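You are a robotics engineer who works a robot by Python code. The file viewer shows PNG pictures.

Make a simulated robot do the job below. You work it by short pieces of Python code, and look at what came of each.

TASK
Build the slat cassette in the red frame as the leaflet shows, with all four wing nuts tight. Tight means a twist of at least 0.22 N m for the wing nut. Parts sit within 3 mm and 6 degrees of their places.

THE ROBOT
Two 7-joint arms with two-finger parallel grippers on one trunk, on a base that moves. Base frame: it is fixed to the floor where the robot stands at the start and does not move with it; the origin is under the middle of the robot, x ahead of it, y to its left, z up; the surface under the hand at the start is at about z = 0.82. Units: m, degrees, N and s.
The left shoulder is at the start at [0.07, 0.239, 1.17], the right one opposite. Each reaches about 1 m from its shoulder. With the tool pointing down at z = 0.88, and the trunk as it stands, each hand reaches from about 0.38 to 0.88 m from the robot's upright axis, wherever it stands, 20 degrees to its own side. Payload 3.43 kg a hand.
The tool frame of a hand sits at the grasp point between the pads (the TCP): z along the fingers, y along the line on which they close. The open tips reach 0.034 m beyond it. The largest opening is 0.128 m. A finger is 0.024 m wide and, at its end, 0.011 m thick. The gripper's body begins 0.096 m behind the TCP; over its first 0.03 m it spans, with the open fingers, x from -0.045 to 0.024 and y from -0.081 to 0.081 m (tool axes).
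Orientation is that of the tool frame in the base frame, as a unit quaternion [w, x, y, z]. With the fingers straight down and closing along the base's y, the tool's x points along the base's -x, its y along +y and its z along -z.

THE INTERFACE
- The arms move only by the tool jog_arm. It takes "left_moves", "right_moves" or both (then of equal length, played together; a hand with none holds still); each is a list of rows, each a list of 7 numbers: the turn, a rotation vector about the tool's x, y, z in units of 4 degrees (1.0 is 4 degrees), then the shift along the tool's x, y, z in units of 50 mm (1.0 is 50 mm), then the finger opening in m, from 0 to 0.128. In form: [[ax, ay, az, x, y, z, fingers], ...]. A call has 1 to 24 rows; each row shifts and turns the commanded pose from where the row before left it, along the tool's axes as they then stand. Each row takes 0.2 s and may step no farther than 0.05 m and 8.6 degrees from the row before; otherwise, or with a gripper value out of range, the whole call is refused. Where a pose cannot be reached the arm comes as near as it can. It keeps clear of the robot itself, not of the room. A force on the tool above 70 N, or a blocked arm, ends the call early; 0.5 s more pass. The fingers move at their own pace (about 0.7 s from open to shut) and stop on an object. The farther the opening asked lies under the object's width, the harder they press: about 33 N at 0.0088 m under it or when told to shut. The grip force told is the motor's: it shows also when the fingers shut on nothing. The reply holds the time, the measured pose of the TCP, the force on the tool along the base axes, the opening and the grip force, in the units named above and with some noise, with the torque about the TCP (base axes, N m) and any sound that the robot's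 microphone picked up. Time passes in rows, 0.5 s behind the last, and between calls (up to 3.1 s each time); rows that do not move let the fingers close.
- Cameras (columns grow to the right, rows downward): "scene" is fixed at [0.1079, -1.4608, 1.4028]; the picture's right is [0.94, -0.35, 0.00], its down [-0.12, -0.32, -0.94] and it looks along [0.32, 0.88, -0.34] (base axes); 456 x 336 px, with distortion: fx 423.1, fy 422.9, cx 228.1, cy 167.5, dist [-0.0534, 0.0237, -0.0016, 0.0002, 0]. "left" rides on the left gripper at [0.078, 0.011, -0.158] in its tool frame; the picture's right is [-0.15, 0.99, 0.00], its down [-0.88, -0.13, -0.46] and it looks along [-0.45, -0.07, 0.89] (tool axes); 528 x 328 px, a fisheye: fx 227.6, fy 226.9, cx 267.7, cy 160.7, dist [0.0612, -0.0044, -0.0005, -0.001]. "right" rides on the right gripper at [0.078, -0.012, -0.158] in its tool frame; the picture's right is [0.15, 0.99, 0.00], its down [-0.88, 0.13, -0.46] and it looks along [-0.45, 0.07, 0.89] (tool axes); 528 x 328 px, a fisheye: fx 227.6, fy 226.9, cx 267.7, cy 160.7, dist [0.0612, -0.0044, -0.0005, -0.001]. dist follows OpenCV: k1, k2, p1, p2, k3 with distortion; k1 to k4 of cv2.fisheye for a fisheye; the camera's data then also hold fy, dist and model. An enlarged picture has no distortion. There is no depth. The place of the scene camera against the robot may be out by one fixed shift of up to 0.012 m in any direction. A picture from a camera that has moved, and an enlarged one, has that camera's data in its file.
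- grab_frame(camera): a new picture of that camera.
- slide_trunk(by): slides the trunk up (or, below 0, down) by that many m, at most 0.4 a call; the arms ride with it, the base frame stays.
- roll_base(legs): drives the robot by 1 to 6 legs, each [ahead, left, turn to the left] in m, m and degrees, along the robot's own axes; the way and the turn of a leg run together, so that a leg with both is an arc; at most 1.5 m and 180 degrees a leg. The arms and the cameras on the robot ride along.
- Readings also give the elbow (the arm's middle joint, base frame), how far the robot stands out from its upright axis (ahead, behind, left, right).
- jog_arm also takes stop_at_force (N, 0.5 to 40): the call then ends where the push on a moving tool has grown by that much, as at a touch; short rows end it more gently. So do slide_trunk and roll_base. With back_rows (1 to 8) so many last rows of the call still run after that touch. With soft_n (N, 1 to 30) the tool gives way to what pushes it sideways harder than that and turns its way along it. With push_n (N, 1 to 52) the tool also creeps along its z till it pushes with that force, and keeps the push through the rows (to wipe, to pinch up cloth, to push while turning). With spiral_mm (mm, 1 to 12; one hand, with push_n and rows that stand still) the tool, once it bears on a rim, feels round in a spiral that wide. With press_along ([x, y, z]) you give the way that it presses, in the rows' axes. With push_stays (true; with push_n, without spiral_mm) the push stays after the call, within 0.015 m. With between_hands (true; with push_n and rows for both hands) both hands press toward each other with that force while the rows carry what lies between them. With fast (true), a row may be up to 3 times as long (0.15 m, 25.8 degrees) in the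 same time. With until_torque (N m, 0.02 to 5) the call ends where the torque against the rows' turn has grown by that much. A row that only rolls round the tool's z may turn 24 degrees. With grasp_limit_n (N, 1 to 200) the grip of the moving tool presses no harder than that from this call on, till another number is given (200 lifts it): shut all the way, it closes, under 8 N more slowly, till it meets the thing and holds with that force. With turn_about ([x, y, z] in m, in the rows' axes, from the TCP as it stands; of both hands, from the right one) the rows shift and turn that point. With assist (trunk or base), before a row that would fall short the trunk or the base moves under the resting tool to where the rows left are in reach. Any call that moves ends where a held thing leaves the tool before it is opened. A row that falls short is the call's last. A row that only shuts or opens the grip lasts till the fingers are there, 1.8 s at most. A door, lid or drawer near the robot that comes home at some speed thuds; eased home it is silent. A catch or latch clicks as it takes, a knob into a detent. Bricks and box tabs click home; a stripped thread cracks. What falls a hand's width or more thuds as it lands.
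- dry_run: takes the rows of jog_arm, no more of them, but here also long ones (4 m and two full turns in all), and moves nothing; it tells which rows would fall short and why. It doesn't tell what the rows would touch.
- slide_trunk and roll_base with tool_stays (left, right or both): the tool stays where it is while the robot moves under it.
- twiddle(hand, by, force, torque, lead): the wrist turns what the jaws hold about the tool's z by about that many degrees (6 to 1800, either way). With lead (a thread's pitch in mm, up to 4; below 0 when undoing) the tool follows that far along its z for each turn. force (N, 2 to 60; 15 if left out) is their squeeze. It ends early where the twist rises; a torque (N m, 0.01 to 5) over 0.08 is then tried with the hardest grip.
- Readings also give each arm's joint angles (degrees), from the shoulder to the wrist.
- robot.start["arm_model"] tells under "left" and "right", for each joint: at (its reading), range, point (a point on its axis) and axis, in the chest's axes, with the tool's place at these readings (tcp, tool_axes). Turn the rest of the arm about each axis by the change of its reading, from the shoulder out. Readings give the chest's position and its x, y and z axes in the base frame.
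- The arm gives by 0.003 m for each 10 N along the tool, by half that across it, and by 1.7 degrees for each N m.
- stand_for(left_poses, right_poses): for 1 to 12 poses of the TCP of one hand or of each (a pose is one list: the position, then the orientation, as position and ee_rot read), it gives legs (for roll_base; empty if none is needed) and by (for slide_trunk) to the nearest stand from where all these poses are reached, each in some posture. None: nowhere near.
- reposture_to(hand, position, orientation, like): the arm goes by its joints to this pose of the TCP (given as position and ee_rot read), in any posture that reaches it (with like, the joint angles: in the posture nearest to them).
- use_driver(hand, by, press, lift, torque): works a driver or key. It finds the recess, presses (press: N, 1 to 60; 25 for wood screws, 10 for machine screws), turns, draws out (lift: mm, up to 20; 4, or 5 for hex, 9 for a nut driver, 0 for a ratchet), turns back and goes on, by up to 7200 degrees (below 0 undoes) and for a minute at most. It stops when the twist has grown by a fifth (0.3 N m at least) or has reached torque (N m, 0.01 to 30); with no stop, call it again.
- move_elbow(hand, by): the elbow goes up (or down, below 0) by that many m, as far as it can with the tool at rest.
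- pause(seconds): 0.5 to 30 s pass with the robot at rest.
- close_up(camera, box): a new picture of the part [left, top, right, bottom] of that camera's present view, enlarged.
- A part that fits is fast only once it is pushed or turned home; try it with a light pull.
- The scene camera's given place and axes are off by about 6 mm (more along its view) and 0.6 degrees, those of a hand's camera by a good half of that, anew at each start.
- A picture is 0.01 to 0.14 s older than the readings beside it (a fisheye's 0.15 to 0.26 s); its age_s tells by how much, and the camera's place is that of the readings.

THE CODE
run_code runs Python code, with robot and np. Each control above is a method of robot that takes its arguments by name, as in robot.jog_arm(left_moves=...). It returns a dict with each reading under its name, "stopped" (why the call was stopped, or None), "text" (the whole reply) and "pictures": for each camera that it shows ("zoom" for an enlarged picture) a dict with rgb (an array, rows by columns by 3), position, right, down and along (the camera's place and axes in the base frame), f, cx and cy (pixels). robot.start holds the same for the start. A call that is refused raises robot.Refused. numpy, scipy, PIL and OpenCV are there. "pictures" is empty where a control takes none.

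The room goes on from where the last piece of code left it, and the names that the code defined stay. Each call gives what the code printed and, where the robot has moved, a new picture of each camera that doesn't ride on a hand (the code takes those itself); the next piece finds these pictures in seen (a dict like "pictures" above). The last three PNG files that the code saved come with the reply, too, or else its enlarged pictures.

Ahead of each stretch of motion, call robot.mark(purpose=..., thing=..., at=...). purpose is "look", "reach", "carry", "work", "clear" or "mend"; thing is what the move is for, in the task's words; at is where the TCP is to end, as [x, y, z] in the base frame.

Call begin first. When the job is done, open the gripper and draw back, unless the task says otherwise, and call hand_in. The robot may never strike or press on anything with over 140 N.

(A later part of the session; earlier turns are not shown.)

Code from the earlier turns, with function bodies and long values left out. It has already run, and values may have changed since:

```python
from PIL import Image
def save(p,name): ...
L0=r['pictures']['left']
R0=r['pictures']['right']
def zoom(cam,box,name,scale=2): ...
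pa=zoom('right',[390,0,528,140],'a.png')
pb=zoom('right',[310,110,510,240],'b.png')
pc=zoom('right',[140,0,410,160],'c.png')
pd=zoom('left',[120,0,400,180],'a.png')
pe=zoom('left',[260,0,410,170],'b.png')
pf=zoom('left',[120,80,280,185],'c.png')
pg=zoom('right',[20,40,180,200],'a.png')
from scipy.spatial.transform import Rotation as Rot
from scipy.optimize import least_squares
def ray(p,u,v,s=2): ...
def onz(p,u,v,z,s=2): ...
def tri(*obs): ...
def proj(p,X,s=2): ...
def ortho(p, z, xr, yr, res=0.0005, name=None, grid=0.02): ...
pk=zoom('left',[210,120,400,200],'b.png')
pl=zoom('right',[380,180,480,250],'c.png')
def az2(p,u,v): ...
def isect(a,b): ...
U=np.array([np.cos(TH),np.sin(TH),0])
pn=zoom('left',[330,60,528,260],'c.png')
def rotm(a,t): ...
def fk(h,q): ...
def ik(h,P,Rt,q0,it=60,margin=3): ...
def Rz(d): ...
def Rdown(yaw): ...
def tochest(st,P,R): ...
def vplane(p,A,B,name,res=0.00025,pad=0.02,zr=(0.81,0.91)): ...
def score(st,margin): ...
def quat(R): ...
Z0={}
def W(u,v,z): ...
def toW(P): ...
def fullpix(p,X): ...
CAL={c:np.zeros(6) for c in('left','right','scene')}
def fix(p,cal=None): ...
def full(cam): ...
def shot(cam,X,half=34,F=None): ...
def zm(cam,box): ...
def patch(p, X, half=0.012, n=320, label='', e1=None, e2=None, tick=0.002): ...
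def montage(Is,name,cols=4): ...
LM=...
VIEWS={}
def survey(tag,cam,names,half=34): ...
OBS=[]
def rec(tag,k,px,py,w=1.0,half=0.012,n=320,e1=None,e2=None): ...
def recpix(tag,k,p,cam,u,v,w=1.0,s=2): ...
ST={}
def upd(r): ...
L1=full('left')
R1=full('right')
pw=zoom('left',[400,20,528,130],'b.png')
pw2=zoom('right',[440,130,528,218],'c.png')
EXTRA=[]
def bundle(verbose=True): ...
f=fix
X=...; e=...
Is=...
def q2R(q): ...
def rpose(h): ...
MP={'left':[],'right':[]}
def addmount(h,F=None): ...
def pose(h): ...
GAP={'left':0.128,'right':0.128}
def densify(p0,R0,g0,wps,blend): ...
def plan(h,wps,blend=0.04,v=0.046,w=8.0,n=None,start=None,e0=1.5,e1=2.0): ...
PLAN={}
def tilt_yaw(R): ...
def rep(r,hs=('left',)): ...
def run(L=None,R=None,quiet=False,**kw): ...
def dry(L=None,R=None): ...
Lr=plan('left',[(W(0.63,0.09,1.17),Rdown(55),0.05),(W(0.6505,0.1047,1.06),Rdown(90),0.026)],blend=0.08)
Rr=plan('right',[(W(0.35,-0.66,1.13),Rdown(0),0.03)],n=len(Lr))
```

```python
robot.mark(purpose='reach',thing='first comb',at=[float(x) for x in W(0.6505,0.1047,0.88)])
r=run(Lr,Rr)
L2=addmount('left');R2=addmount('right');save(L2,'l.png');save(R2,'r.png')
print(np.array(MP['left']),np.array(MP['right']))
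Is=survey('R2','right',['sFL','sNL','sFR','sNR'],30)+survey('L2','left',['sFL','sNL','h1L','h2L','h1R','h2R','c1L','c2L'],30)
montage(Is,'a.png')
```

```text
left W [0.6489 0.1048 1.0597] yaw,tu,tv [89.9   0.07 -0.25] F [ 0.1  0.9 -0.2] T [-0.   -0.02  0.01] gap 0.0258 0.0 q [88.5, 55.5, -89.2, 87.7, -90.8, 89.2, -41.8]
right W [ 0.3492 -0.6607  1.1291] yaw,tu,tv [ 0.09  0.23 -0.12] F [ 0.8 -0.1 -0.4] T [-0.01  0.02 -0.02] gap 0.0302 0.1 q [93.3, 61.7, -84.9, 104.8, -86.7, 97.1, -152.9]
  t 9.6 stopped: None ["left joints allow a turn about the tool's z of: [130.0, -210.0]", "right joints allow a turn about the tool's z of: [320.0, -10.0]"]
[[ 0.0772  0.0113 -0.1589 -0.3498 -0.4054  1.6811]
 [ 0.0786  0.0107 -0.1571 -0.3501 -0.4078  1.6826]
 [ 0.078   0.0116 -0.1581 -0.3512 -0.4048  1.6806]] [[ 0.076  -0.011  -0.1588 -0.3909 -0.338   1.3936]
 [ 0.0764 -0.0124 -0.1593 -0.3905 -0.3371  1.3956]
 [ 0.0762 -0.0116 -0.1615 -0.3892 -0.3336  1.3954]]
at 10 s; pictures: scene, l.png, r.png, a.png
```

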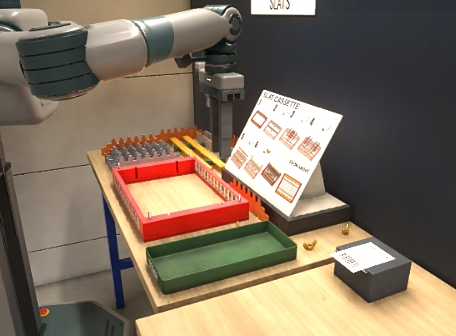

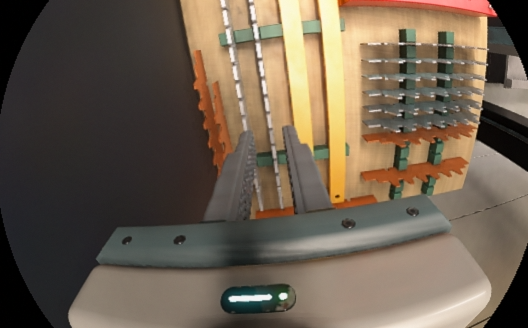

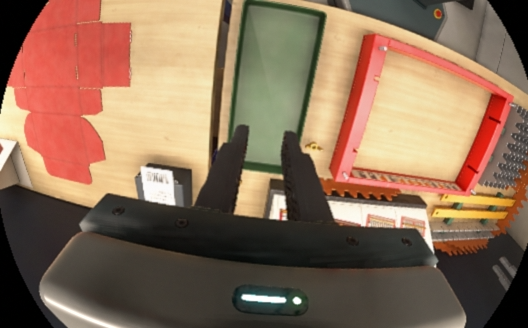

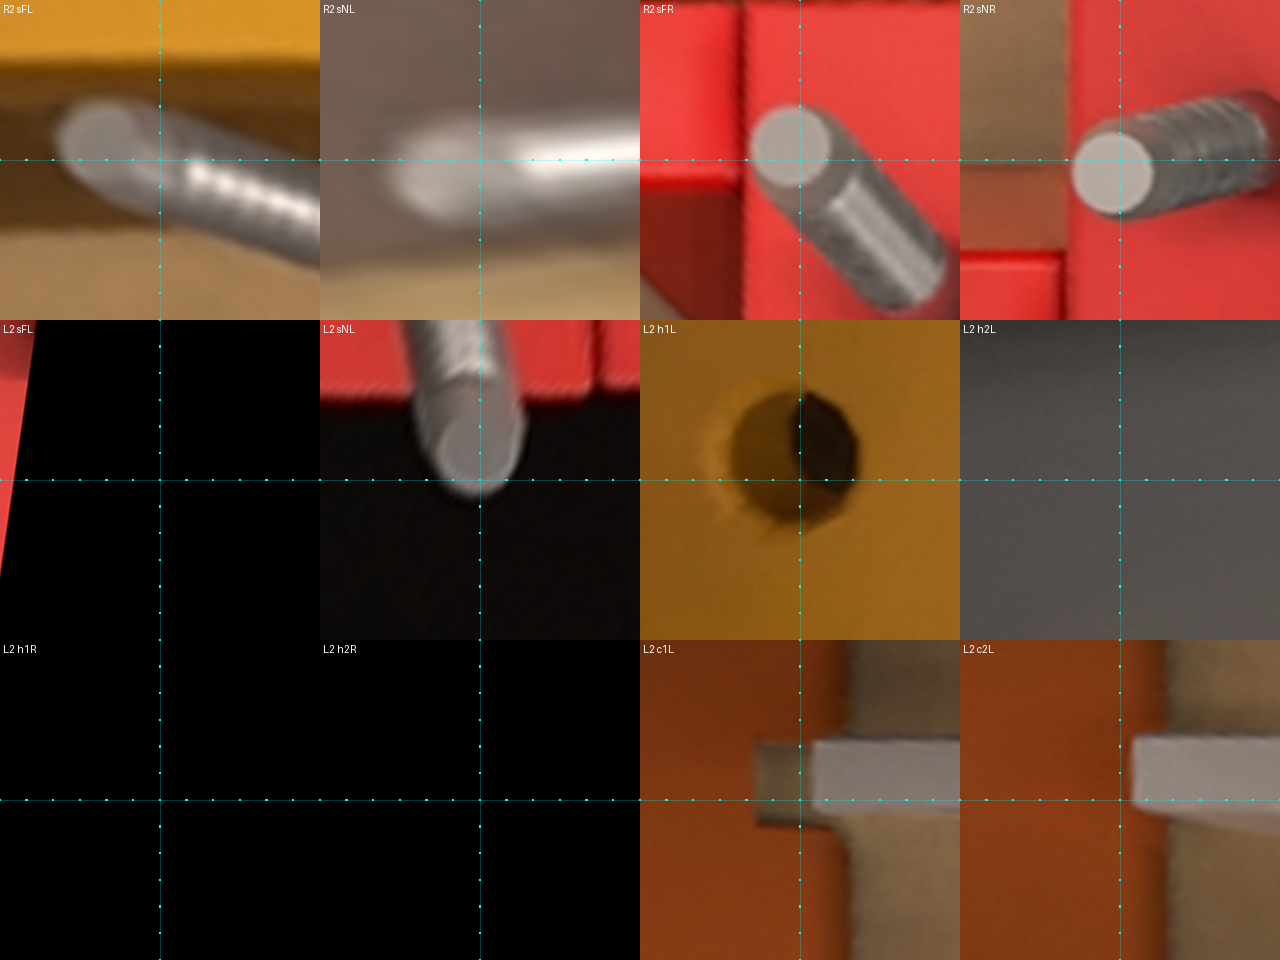

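```python
def shot(cam,X,half=30,F=None,mar=0.014):
    F=F or full(cam);u,v=fullpix(F,X);H,Wd=F['rgb'].shape[:2]
    hw=half;hh=half if cam!='scene' else half*0.73
    for it in range(8):
        uu=np.clip(u,hw,Wd-hw)
        if v<hh: box=[int(uu-hw),0,int(uu+hw),int(max(8,v+hh))]
        else: vv=min(v,H-hh);box=[int(uu-hw),int(vv-hh),int(uu+hw),int(vv+hh)]
        p=zm(cam,box)
        uv=proj(p,np.array(X)+mar*np.array([[1,0,0],[-1,0,0],[0,1,0],[0,-1,0]]),1)
        if cam=='scene' or (uv.min()>0 and uv.max()<528) or hw>200:break
        hw=hw*1.35
    return p
Is=survey('L2','left',['sFL','h1R','h2R','c1R','c2R'],30)
montage(Is,'a.png')
fl=zm('left',[225,112,305,162]);Image.fromarray(fl['rgb']).resize((1056,1056),Image.LANCZOS).save('b.png')
fr=zm('right',[225,112,305,162]);Image.fromarray(fr['rgb']).resize((1056,1056),Image.LANCZOS).save('c.png')
print(full('left')['raw'],L2['raw'])
```

```text
{'position': array([0.6333, 0.0735, 1.2181]), 'right': array([-0.9972,  0.0745, -0.001 ]), 'down': array([0.066 , 0.8894, 0.4524]), 'along': array([ 0.0345,  0.451 , -0.8918])} {'position': array([0.6333, 0.0735, 1.2181]), 'right': array([-0.9972,  0.0745, -0.001 ]), 'down': array([0.066 , 0.8894, 0.4524]), 'along': array([ 0.0345,  0.451 , -0.8918])}
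at 10 s; pictures: a.png, b.png, c.png
```

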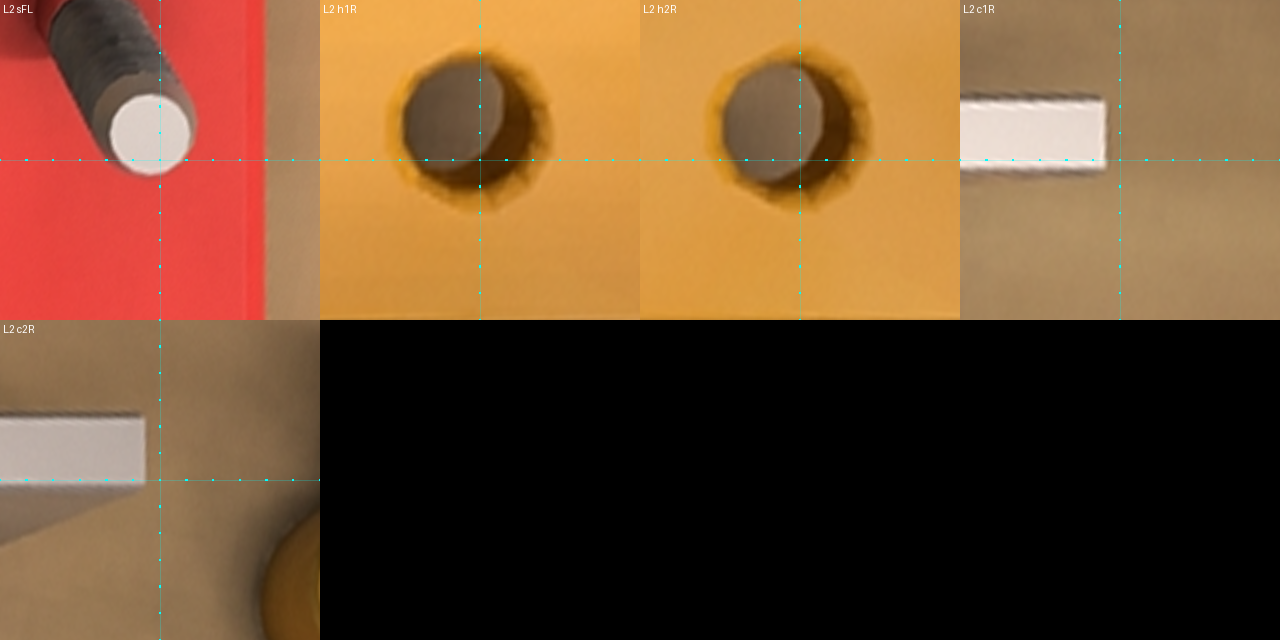

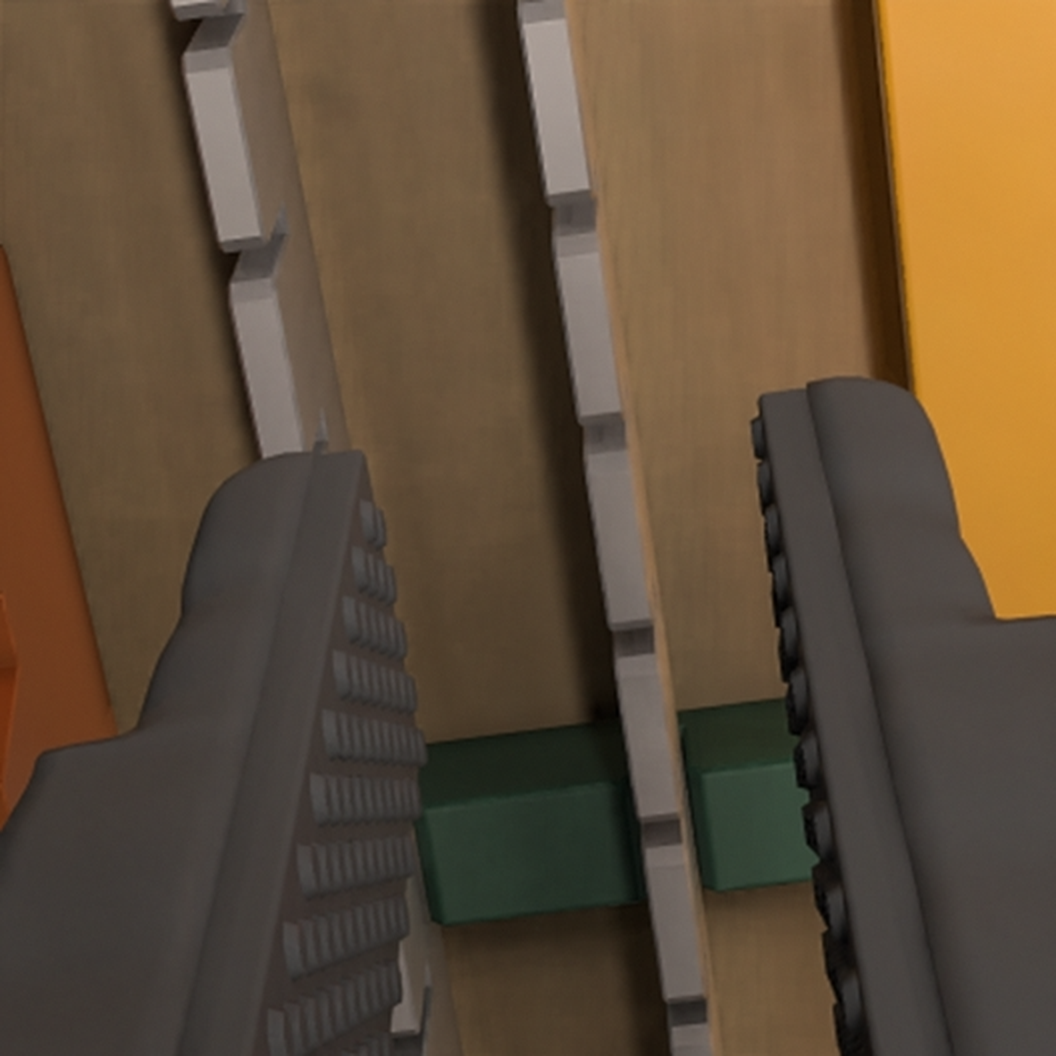

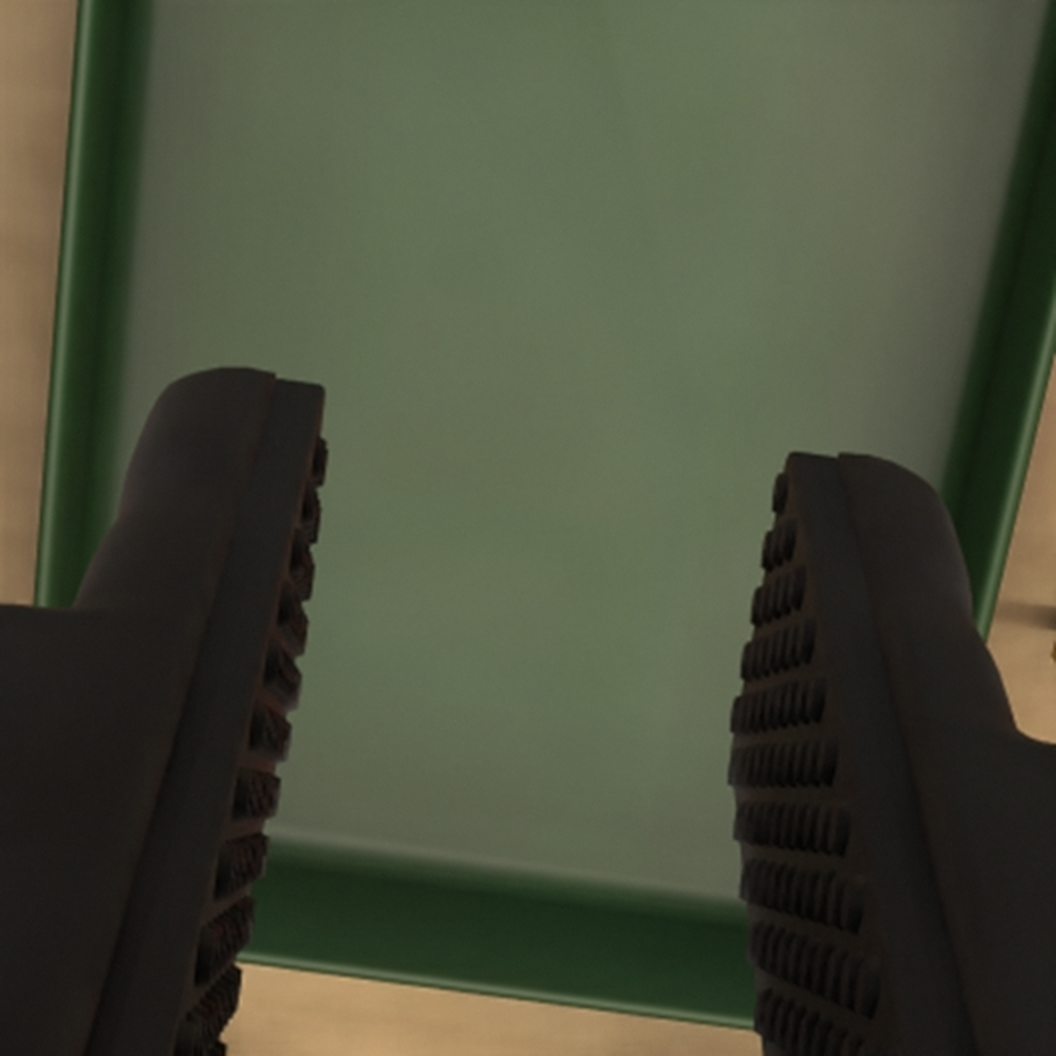

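```python
for k,(a,b) in dict(sFL=(150,134),sNL=(155,136),h1R=(149,129),h2R=(149.5,128),c1L=(172,135),c2L=(172,132),c1R=(146,134),c2R=(145,131)).items():rec('L2',k,a,b)
rec('L2','h1L',141,136,0.6)
for k,(a,b) in dict(c1L=(190,167),c2L=(188,162),c1R=(161,171),c2R=(161,172)).items():rec('L1',k,a,b,0.7)
for k,p,(a,b) in (('c1L',pe,(182,162)),('c2L',pe,(187,160)),('c1R',pf,(157,176)),('c2R',pf,(157,175))):
    VIEWS['L0',k]=(fix(p),LM[k].copy());rec('L0',k,a,b,0.6)
rec('R2','sFL',97,140,0.4);rec('R2','sNL',108,172,0.3);rec('R2','sFR',150,146);rec('R2','sNR',153,172)
bundle()
def mount(h):
    m=np.mean(MP[h],axis=0);t0=np.array([0.078,0.0115,-0.158]) if h=='left' else np.array([0.0775,-0.0115,-0.158])
    n=len(MP[h]);t=(m[:3]*n+t0*8)/(n+8)
    return t,Rot.from_rotvec(m[3:]).as_matrix()
def toolof(p):
    raw=p['raw'];Rc=np.array([raw['right'],raw['down'],raw['along']]).T;a,_,b=np.linalg.svd(Rc);Rc=a@b
    t,Rm=mount(p['cam']);R=Rc@Rm.T;return raw['position']-R@t,R
def intool(p,u,v,axis,val,s=2):
    p=fix(p);o,d=ray(p,u,v,s);P,R=toolof(p);o=R.T@(o-P);d=R.T@d;return o+d*(val-o[axis])/d[axis]
print('left tips',intool(fl,360,452,2,0.034),intool(fl,762,394,2,0.034))
print('right tips',intool(fr,324,387,2,0.034),intool(fr,790,453,2,0.034))
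for h,F in(('left',L2),('right',R2)):
    P,R=toolof(F);print(h,toW(P),tilt_yaw(R))
```

```text
chi2 37.35571858709707
left [-1.7283  0.6404 -0.2826] [-0.0601 -0.02   -0.2135] sd [0.5 0.9 1.6] [0.07 0.07 0.11]
right [3.9058 1.3714 1.368 ] [-0.0489 -0.1875 -0.0133] sd [1.2 1.3 1.7] [0.07 0.07 0.1 ]
scene [-0.  0. -0.] [-0. -0.  0.] sd [10. 10. 10.] [0.69 0.69 0.69]
c1L [0.6524 0.3107 0.8703] [0.8 0.8 2.1]
c1R [ 0.6518 -0.0984  0.8708] [0.6 0.6 2. ]
c2L [0.6922 0.3103 0.8708] [0.8 0.9 2.1]
c2R [ 0.6916 -0.0985  0.8705] [0.6 0.6 2. ]
h1L [0.5379 0.3157 0.8508] [0.7 0.7 2. ]
h1R [ 0.5371 -0.103   0.8508] [0.5 0.5 2. ]
h2L [0.5977 0.3156 0.8508] [0.8 0.7 2. ]
h2R [ 0.5968 -0.1031  0.8508] [0.6 0.5 2. ]
sFL [ 0.4885 -0.0531  0.8999] [0.5 0.5 1.9]
sFR [ 0.4877 -0.4718  0.8999] [1.  0.9 1.9]
sNL [ 0.2271 -0.0526  0.8999] [0.7 0.8 1.9]
sNR [ 0.2263 -0.4713  0.8999] [1.2 1.1 1.9]
L0 [-0.1   0.21  0.34] [-0.029  0.061 -0.108]
L1 [-0.05  0.2  -0.32] [-0.02  -0.014 -0.029]
L2 [ 0.03 -0.24  0.23] [ 0.024 -0.002  0.044]
R0 [-0.21  0.2  -0.57] [0.027 0.039 0.048]
R1 [-0.25  0.02 -0.79] [-0.033  0.026  0.007]
R2 [ 0.41 -0.03  0.97] [ 0.023 -0.046 -0.02 ]
left tips [ 0.0118 -0.0145  0.034 ] [0.012  0.0134 0.034 ]
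right tips [ 0.0104 -0.0148  0.034 ] [0.0103 0.0174 0.034 ]
left [0.6485 0.1048 1.0598] [89.964   0.0129 -0.2529]
right [ 0.3497 -0.6606  1.1319] [ 0.0948  0.0846 -0.0731]
at 10 s; pictures: none, as the robot has not moved
```

```python
for i in range(3):
    upd(robot.pause(seconds=0.5))
    F=addmount('left');G=addmount('right');print(F['raw']['position'],F['raw']['along'],ST['left_position'],ST['left_ee_rot'],'|',G['raw']['position'],ST['right_position'])
print(np.mean(MP['left'],0),np.std(MP['left'],0));print(np.mean(MP['right'],0),np.std(MP['right'],0))
```

```text
[0.6335 0.0735 1.218 ] [ 0.0343  0.4511 -0.8918] [0.6398, 0.1515, 1.0596] [0.001, 0.732, -0.682, 0.002] | [ 0.3205 -0.6507  1.2904] [0.3963, -0.6338, 1.1292]
[0.6335 0.0734 1.218 ] [ 0.0343  0.4511 -0.8918] [0.6398, 0.1514, 1.0596] [0.001, 0.732, -0.682, 0.002] | [ 0.3205 -0.6506  1.2904] [0.3964, -0.6337, 1.1292]
[0.6335 0.0734 1.218 ] [ 0.0343  0.4512 -0.8918] [0.6398, 0.1514, 1.0596] [0.001, 0.732, -0.682, 0.002] | [ 0.3205 -0.6506  1.2904] [0.3964, -0.6337, 1.1292]
[ 0.078   0.0114 -0.1581 -0.3509 -0.4053  1.681 ] [0.0004 0.0003 0.0005 0.0007 0.0011 0.0007]
[ 0.0764 -0.0115 -0.1606 -0.3895 -0.3363  1.3947] [0.0002 0.0005 0.0011 0.0008 0.0013 0.0006]
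at 11 s; pictures: scene
```

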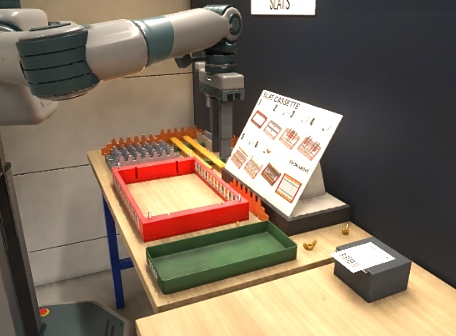

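```python
import copy
OBS0=copy.deepcopy(OBS);CAL0=copy.deepcopy(CAL);LM0=copy.deepcopy(LM)
for o in OBS:
    h=o['cam'];i=int(o['tag'][1]);m=MP[h][i];t,Rm=mount(h)
    raw=dict(o['raw']);Rc=np.array([raw['right'],raw['down'],raw['along']]).T;R=Rc@Rm.T
    raw['position']=raw['position']+R@(t-m[:3]);o['raw']=raw
bundle()
OBS[:]=OBS0;CAL.update(CAL0);LM.update(LM0)
def fkw(h):
    p,R,pts,_=fk(h,ST[h+'_joint angles']);C=np.array(ST['chest axes']).T;return np.array(ST['chest position'])+C@p
print(fkw('left'),ST['left_position'],toolof(L2)[0]);print(fkw('right'),ST['right_position'],toolof(R2)[0])
```

```text
big L0 sFR 0.0005326625145781744
chi2 29.80633454627675
left [-2.1994  0.544   0.3613] [-0.0648  0.0053 -0.252 ] sd [0.5 0.9 1.6] [0.07 0.07 0.11]
right [2.6951 2.6751 1.3423] [-0.0674 -0.1602 -0.0457] sd [1.2 1.3 1.7] [0.07 0.07 0.1 ]
scene [ 0. -0.  0.] [ 0. -0.  0.] sd [10. 10. 10.] [0.69 0.69 0.69]
c1L [0.6528 0.3113 0.8694] [0.8 0.8 2.1]
c1R [ 0.6525 -0.0982  0.87  ] [0.6 0.6 2. ]
c2L [0.6927 0.311  0.8698] [0.8 0.9 2.1]
c2R [ 0.6924 -0.0983  0.8697] [0.6 0.6 2. ]
h1L [0.5381 0.3162 0.8499] [0.7 0.7 2. ]
h1R [ 0.5377 -0.103   0.8499] [0.5 0.5 2. ]
h2L [0.598  0.3161 0.8499] [0.8 0.7 2. ]
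h2R [ 0.5975 -0.1031  0.8499] [0.6 0.5 2. ]
sFL [ 0.489  -0.0531  0.8991] [0.5 0.5 1.9]
sFR [ 0.4885 -0.4723  0.8991] [1.  0.9 1.9]
sNL [ 0.2273 -0.0528  0.8991] [0.7 0.8 1.9]
sNR [ 0.2269 -0.4721  0.8991] [1.2 1.1 1.9]
L0 [ 0.46  1.11 -0.47] [-0.086  0.093 -0.1  ]
L1 [-0.19 -0.11  0.08] [-0.003 -0.024 -0.037]
L2 [ 0.02 -0.15  0.05] [0.021 0.001 0.047]
R0 [0.77 0.03 0.67] [0.044 0.047 0.044]
R1 [-0.44 -0.16 -0.54] [-0.005 -0.006 -0.013]
R2 [0.32 0.22 0.41] [-0.01  -0.015 -0.001]
[0.6348 0.1524 1.0618] [0.6398, 0.1514, 1.0596] [0.6394 0.1514 1.0597]
[ 0.3914 -0.6316  1.1332] [0.3964, -0.6337, 1.1292] [ 0.3966 -0.6336  1.1313]
at 11 s; pictures: none, as the robot has not moved
```

```python
bundle(False)
def pose(h): return toolof(full(h))
def grip(h,g,**kw):
    rows=[[0,0,0,0,0,0,g]]
    return run(rows if h=='left' else None,rows if h=='right' else None,**kw)
def M(purpose,thing,P): robot.mark(purpose=purpose,thing=thing,at=[round(float(x),4) for x in P])
P=W(0.6516,0.1061,0.880)
M('reach','first comb',P)
r=run(plan('left',[(P,Rdown(89.92),0.026)],v=0.04))
F=full('left');save(F,'l.png')
zl=zm('left',[205,60,325,180]);Image.fromarray(zl['rgb']).resize((1056,1056),Image.LANCZOS).save('a.png')
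```

```text
left W [0.651  0.1054 0.8798] yaw,tu,tv [89.89 -0.05  0.25] F [0.3 0.1 0.8] T [-0.02 -0.03 -0.01] gap 0.0258 0.0 q [73.3, 51.0, -93.0, 79.1, -97.8, 72.5, -44.3]
  t 13.0 stopped: None ["left joints allow a turn about the tool's z of: [120.0, -220.0]"]
at 13 s; pictures: scene, l.png, a.png
```

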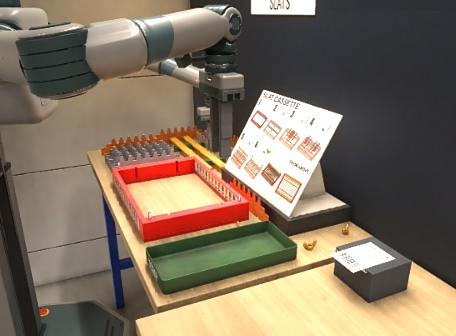

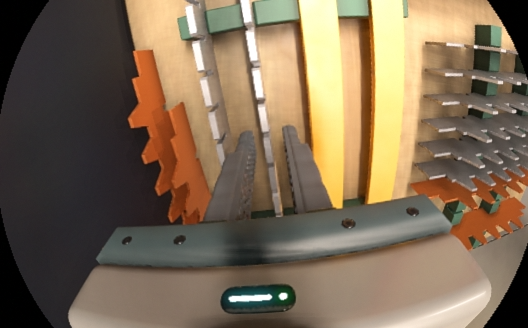

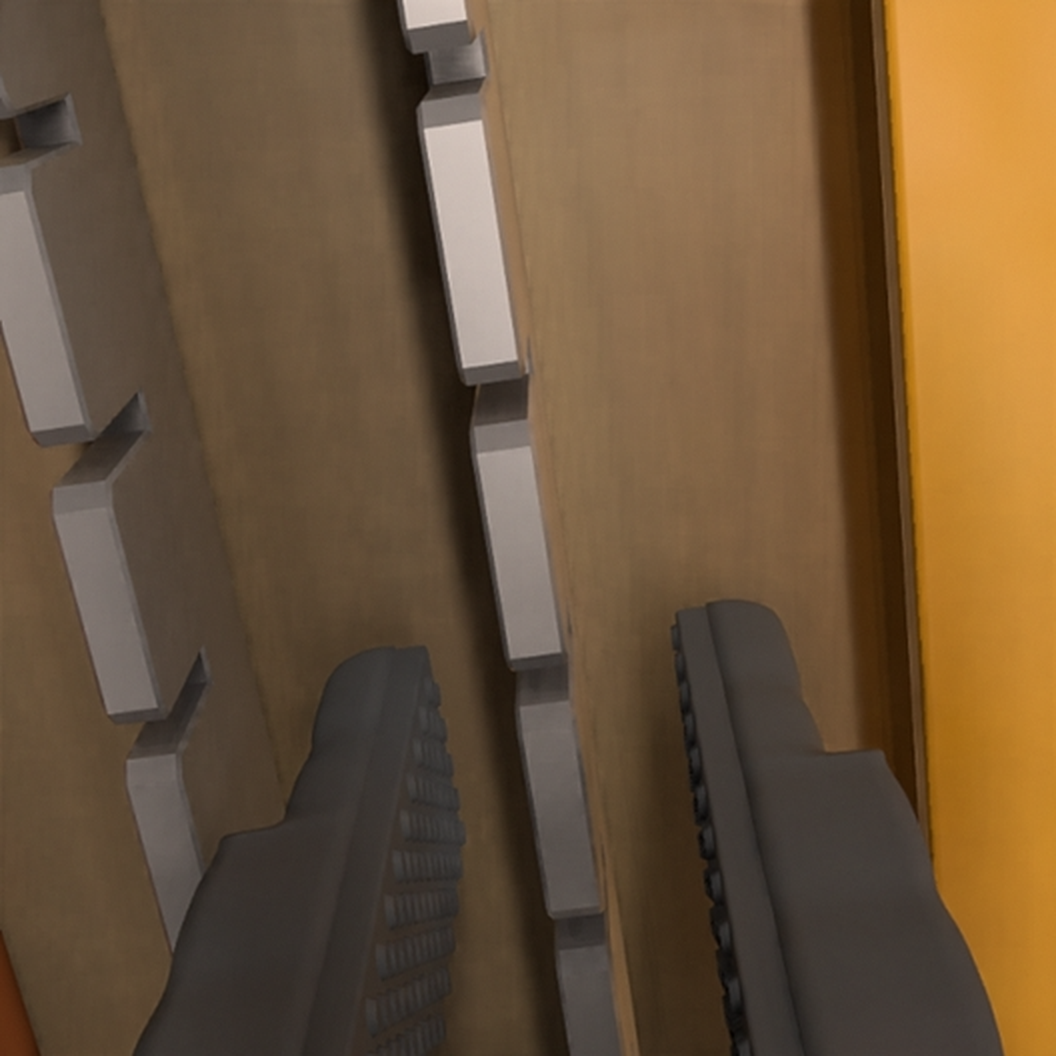

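```python
zt=0.8798-0.8705
for uv in [(453,124),(490,366),(504,449),(534,655)]:print(intool(zl,*uv,2,zt))
sg=zm('scene',[180,55,280,165]);Image.fromarray(sg['rgb']).resize((1368,1002),Image.LANCZOS).save('a.png')
P,R=pose('left')
rg=shot('right',P+[0,0,0.1],60);Image.fromarray(rg['rgb']).resize((1056,1056),Image.LANCZOS).save('b.png')
print(proj(sg,[P,P+[0,0,-0.034],P+[0,0,0.096]+0.081*U,P+[0,0,0.096]-0.081*U,P+[0,0,0.096]],3))
print(proj(rg,[P,P+[0,0,-0.034],P+[0,0,0.096]+0.081*U,P+[0,0,0.096]-0.081*U,P+[0,0,0.096]],2))
```

```text
[ 0.0654 -0.0008  0.0093]
[ 0.0453 -0.0009  0.0093]
[ 0.0378 -0.0008  0.0093]
[ 0.018  -0.001   0.0093]
[[543.9101 821.0108]
 [544.72   890.9985]
 [703.6728 600.5439]
 [373.5034 636.7339]
 [541.5645 618.3127]]
[[564.2585 144.1147]
 [532.7548 119.7423]
 [610.4501 278.0499]
 [747.1799 171.8503]
 [673.7904 228.8527]]
at 13 s; pictures: a.png, b.png
```

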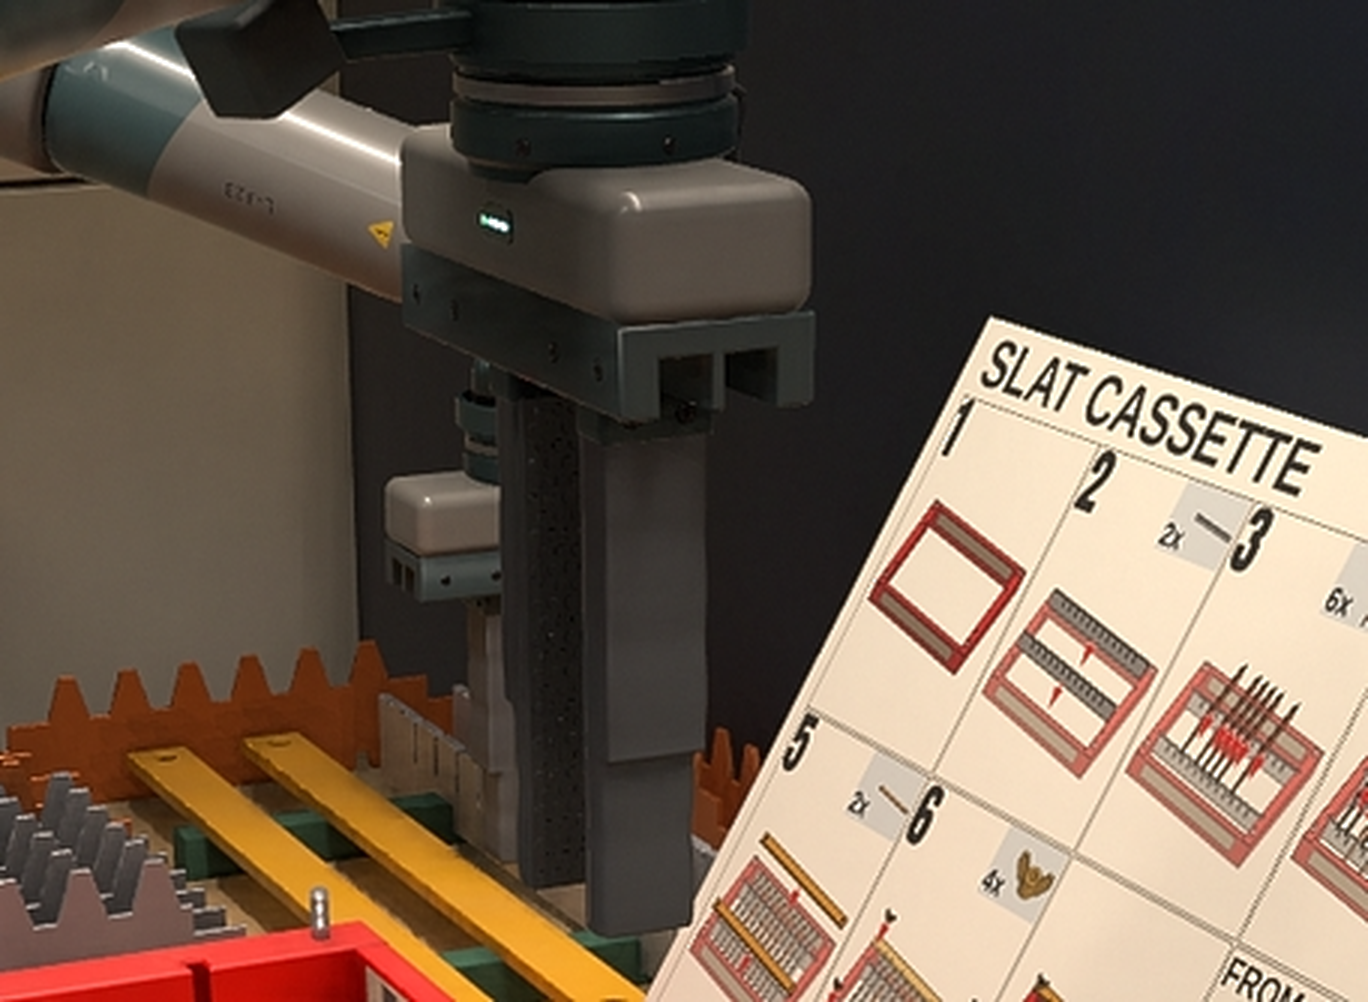

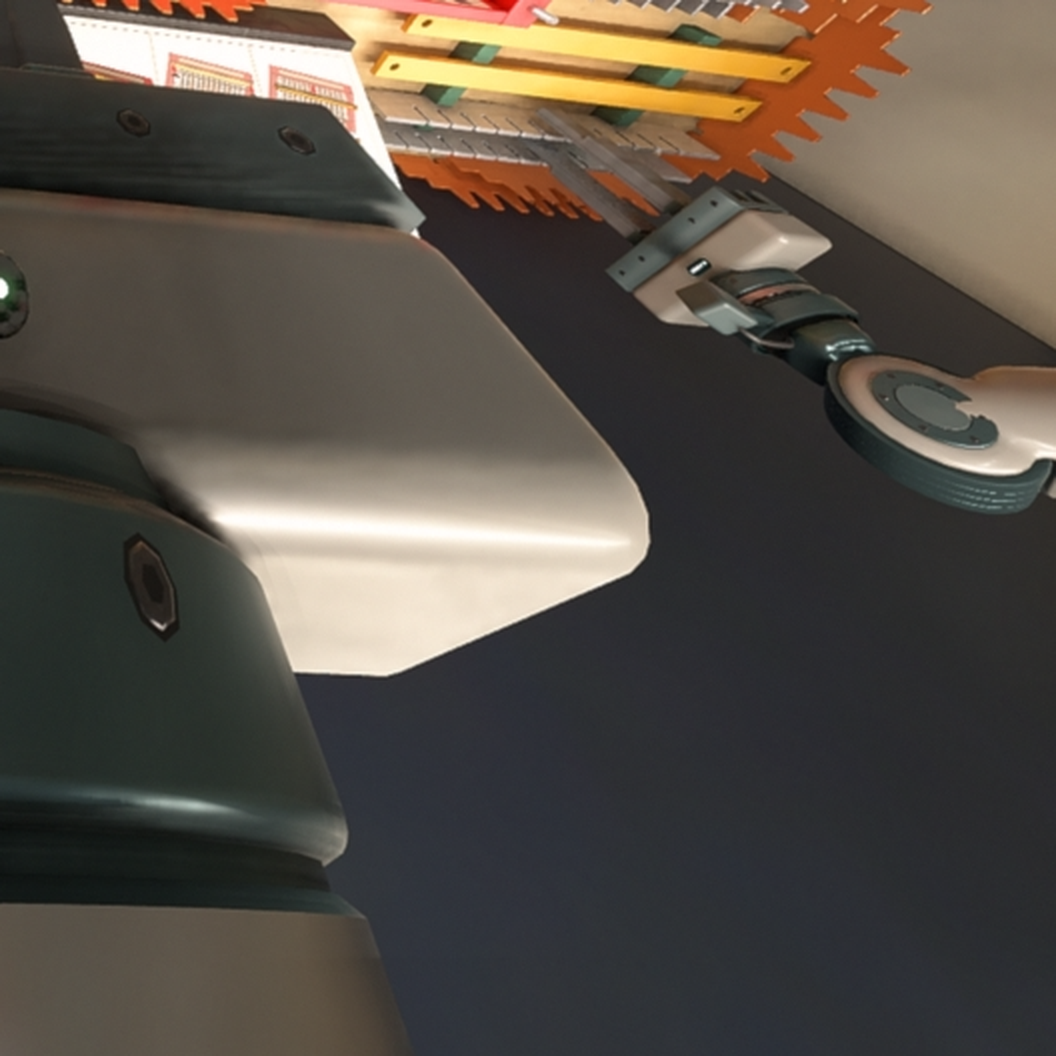

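```python
print(toW(onz(fix(rg),607,268,0.8798+0.099)),toW(onz(fix(rg),716,188,0.8798+0.099)))
r=grip('left',0.0)
def frame():
    S=[toW(LM[k]) for k in('sFL','sNL','sFR','sNR')];c=np.mean(S,0);dv=(S[0]+S[1]-S[2]-S[3])/2
    return c,np.degrees(np.arctan2(-dv[0],dv[1]))
FC,FY=frame();print(FC,FY)
def FP(du,dv,z):
    a=np.radians(FY);return W(FC[0]+du*np.cos(a)-dv*np.sin(a),FC[1]+du*np.sin(a)+dv*np.cos(a),z)
P0,R0_=pose('left');Rg=Rdown(89.9)
Pd=FP(0.075,0,0.942)
M('carry','first comb',FP(0.075,0,0.89))
rows=plan('left',[(P0+[0,0,0.11],R0_,0),(W(0.47,0.04,0.99),Rg,0),(FP(0.075,0,0.99),Rdown(90+FY),0),(Pd,Rdown(90+FY),0)],blend=[(0.04,0.05),0.1,(0.08,0.03)],v=0.04,e0=3)
dry(rows);print(np.array([toW(p) for p,R in PLAN['left']]))
```

```text
[0.7128 0.0822 0.9788] [0.5901 0.0891 0.9788]
left W [0.6512 0.1052 0.8789] yaw,tu,tv [89.75  0.27  0.09] F [-0.3 -0.7 -0.3] T [ 0.17  0.02 -0.01] gap 0.0056 33.4 q [73.2, 51.2, -93.0, 79.5, -98.1, 72.2, -44.1]
  t 13.7 stopped: None ["left joints allow a turn about the tool's z of: [120.0, -220.0]"]
[ 0.3574 -0.2622  0.8999] -0.10995489269001726
18 rows; every row is in reach
[[ 0.6512  0.1052  0.8859]
 [ 0.6512  0.1052  0.9059]
 [ 0.6512  0.1052  0.9387]
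 [ 0.643   0.1022  0.9753]
 [ 0.61    0.0903  0.9889]
 [ 0.5737  0.0773  0.9893]
 [ 0.5379  0.0627  0.9896]
 [ 0.5061  0.041   0.9898]
 [ 0.4813  0.0115  0.9899]
 [ 0.4653 -0.0235  0.99  ]
 [ 0.4574 -0.0612  0.99  ]
 [ 0.4526 -0.0996  0.99  ]
 [ 0.4479 -0.1379  0.99  ]
 [ 0.4431 -0.1762  0.99  ]
 [ 0.4384 -0.2145  0.9885]
 [ 0.4338 -0.2512  0.9783]
 [ 0.4324 -0.2624  0.9526]
 [ 0.4324 -0.2624  0.942 ]]
at 14 s; pictures: scene
```

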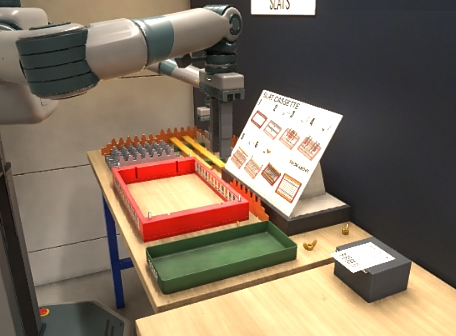

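```python
r=run(rows)
L3=addmount('left');save(L3,'l.png')
def big(p,name,s=2):
    I=Image.fromarray(p['rgb']);I.resize((I.width*s,I.height*s),Image.LANCZOS).save(name)
a1=shot('right',FP(0.075,-0.203,0.885),30);big(a1,'a.png')
a2=shot('right',FP(0.075,0.203,0.885),20);big(a2,'b.png')
```

```text
left W [ 0.4336 -0.2636  0.9432] yaw,tu,tv [89.87 -0.02  0.16] F [-0.5 -0.5 -3.3] T [0.   0.01 0.01] gap 0.0056 32.9 q [78.1, 18.0, -94.4, 102.2, -102.9, 84.6, 11.4]
  t 18.6 stopped: None ["left joints allow a turn about the tool's z of: [180.0, -170.0]"]
at 19 s; pictures: scene, l.png, a.png, b.png
```

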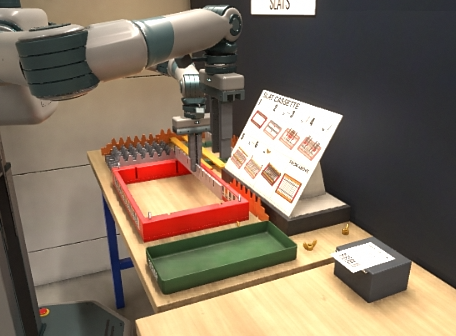

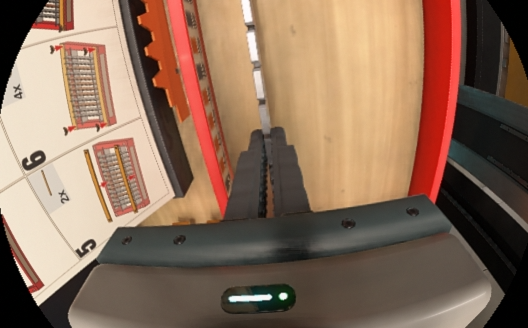

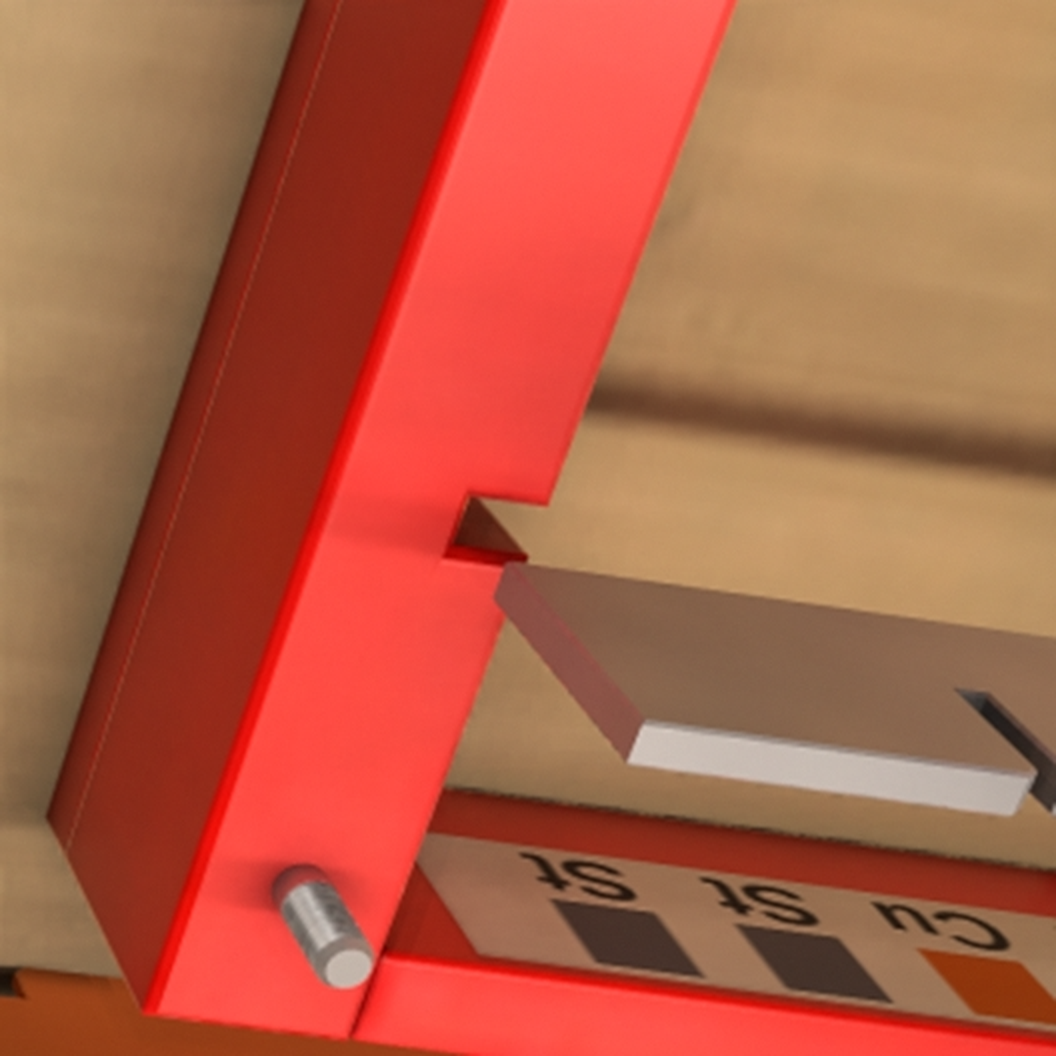

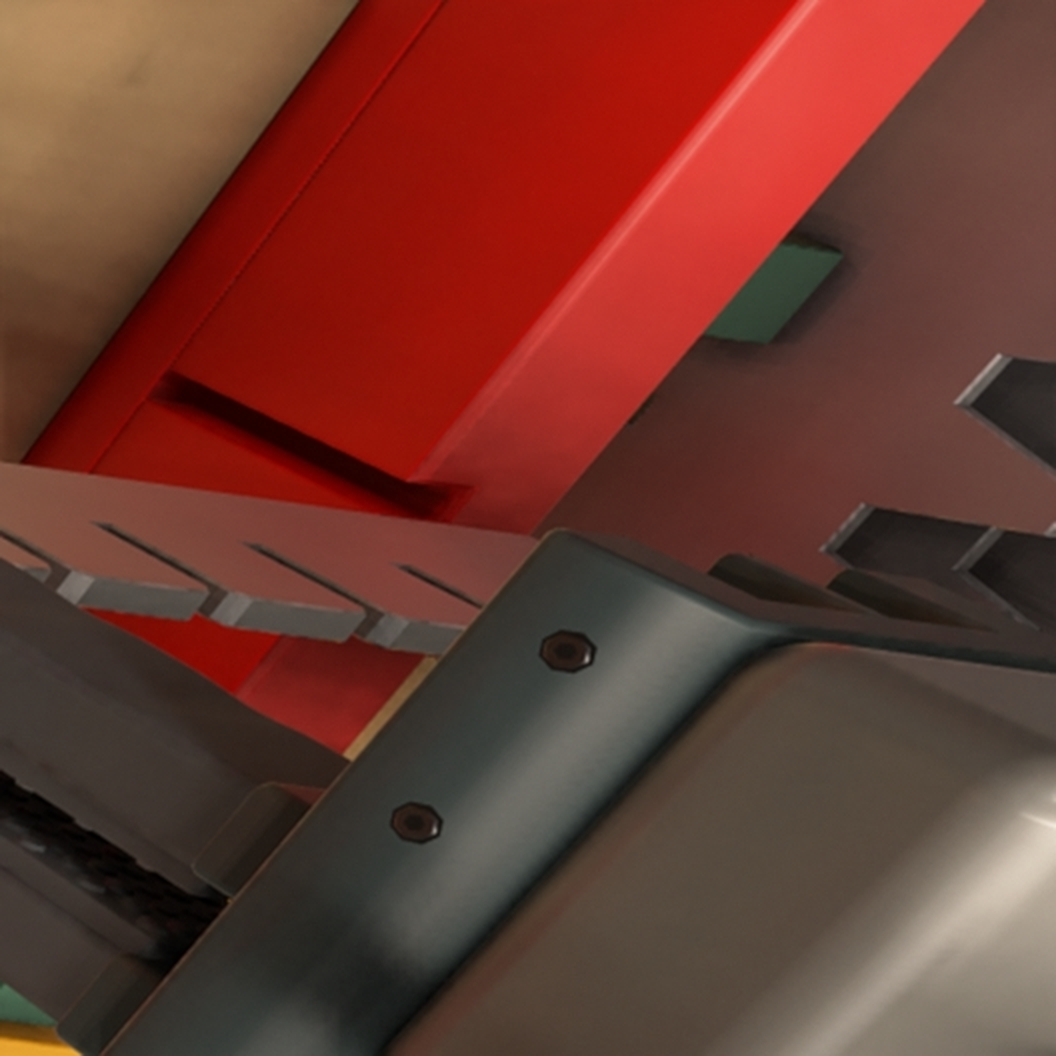

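```python
a3=shot('left',FP(0.075,-0.203,0.885),30,mar=0.04);big(a3,'a.png');print(a3['f'])
s1=zm('scene',[140,160,250,240]);big(s1,'b.png',3)
s2=zm('scene',[135,135,211,190]);big(s2,'c.png',3)
print(toW(onz(fix(a1),501,582,0.884)),toW(onz(fix(a1),636,742,0.9339)),toW(onz(fix(a1),457,527,0.877)),toW(onz(fix(a1),348,968,0.8999)))
```

```text
214.0
[ 0.4375 -0.4633  0.884 ] [ 0.4347 -0.4665  0.9339] [ 0.4336 -0.4681  0.877 ] [ 0.4881 -0.4727  0.8999]
at 19 s; pictures: a.png, b.png, c.png
```

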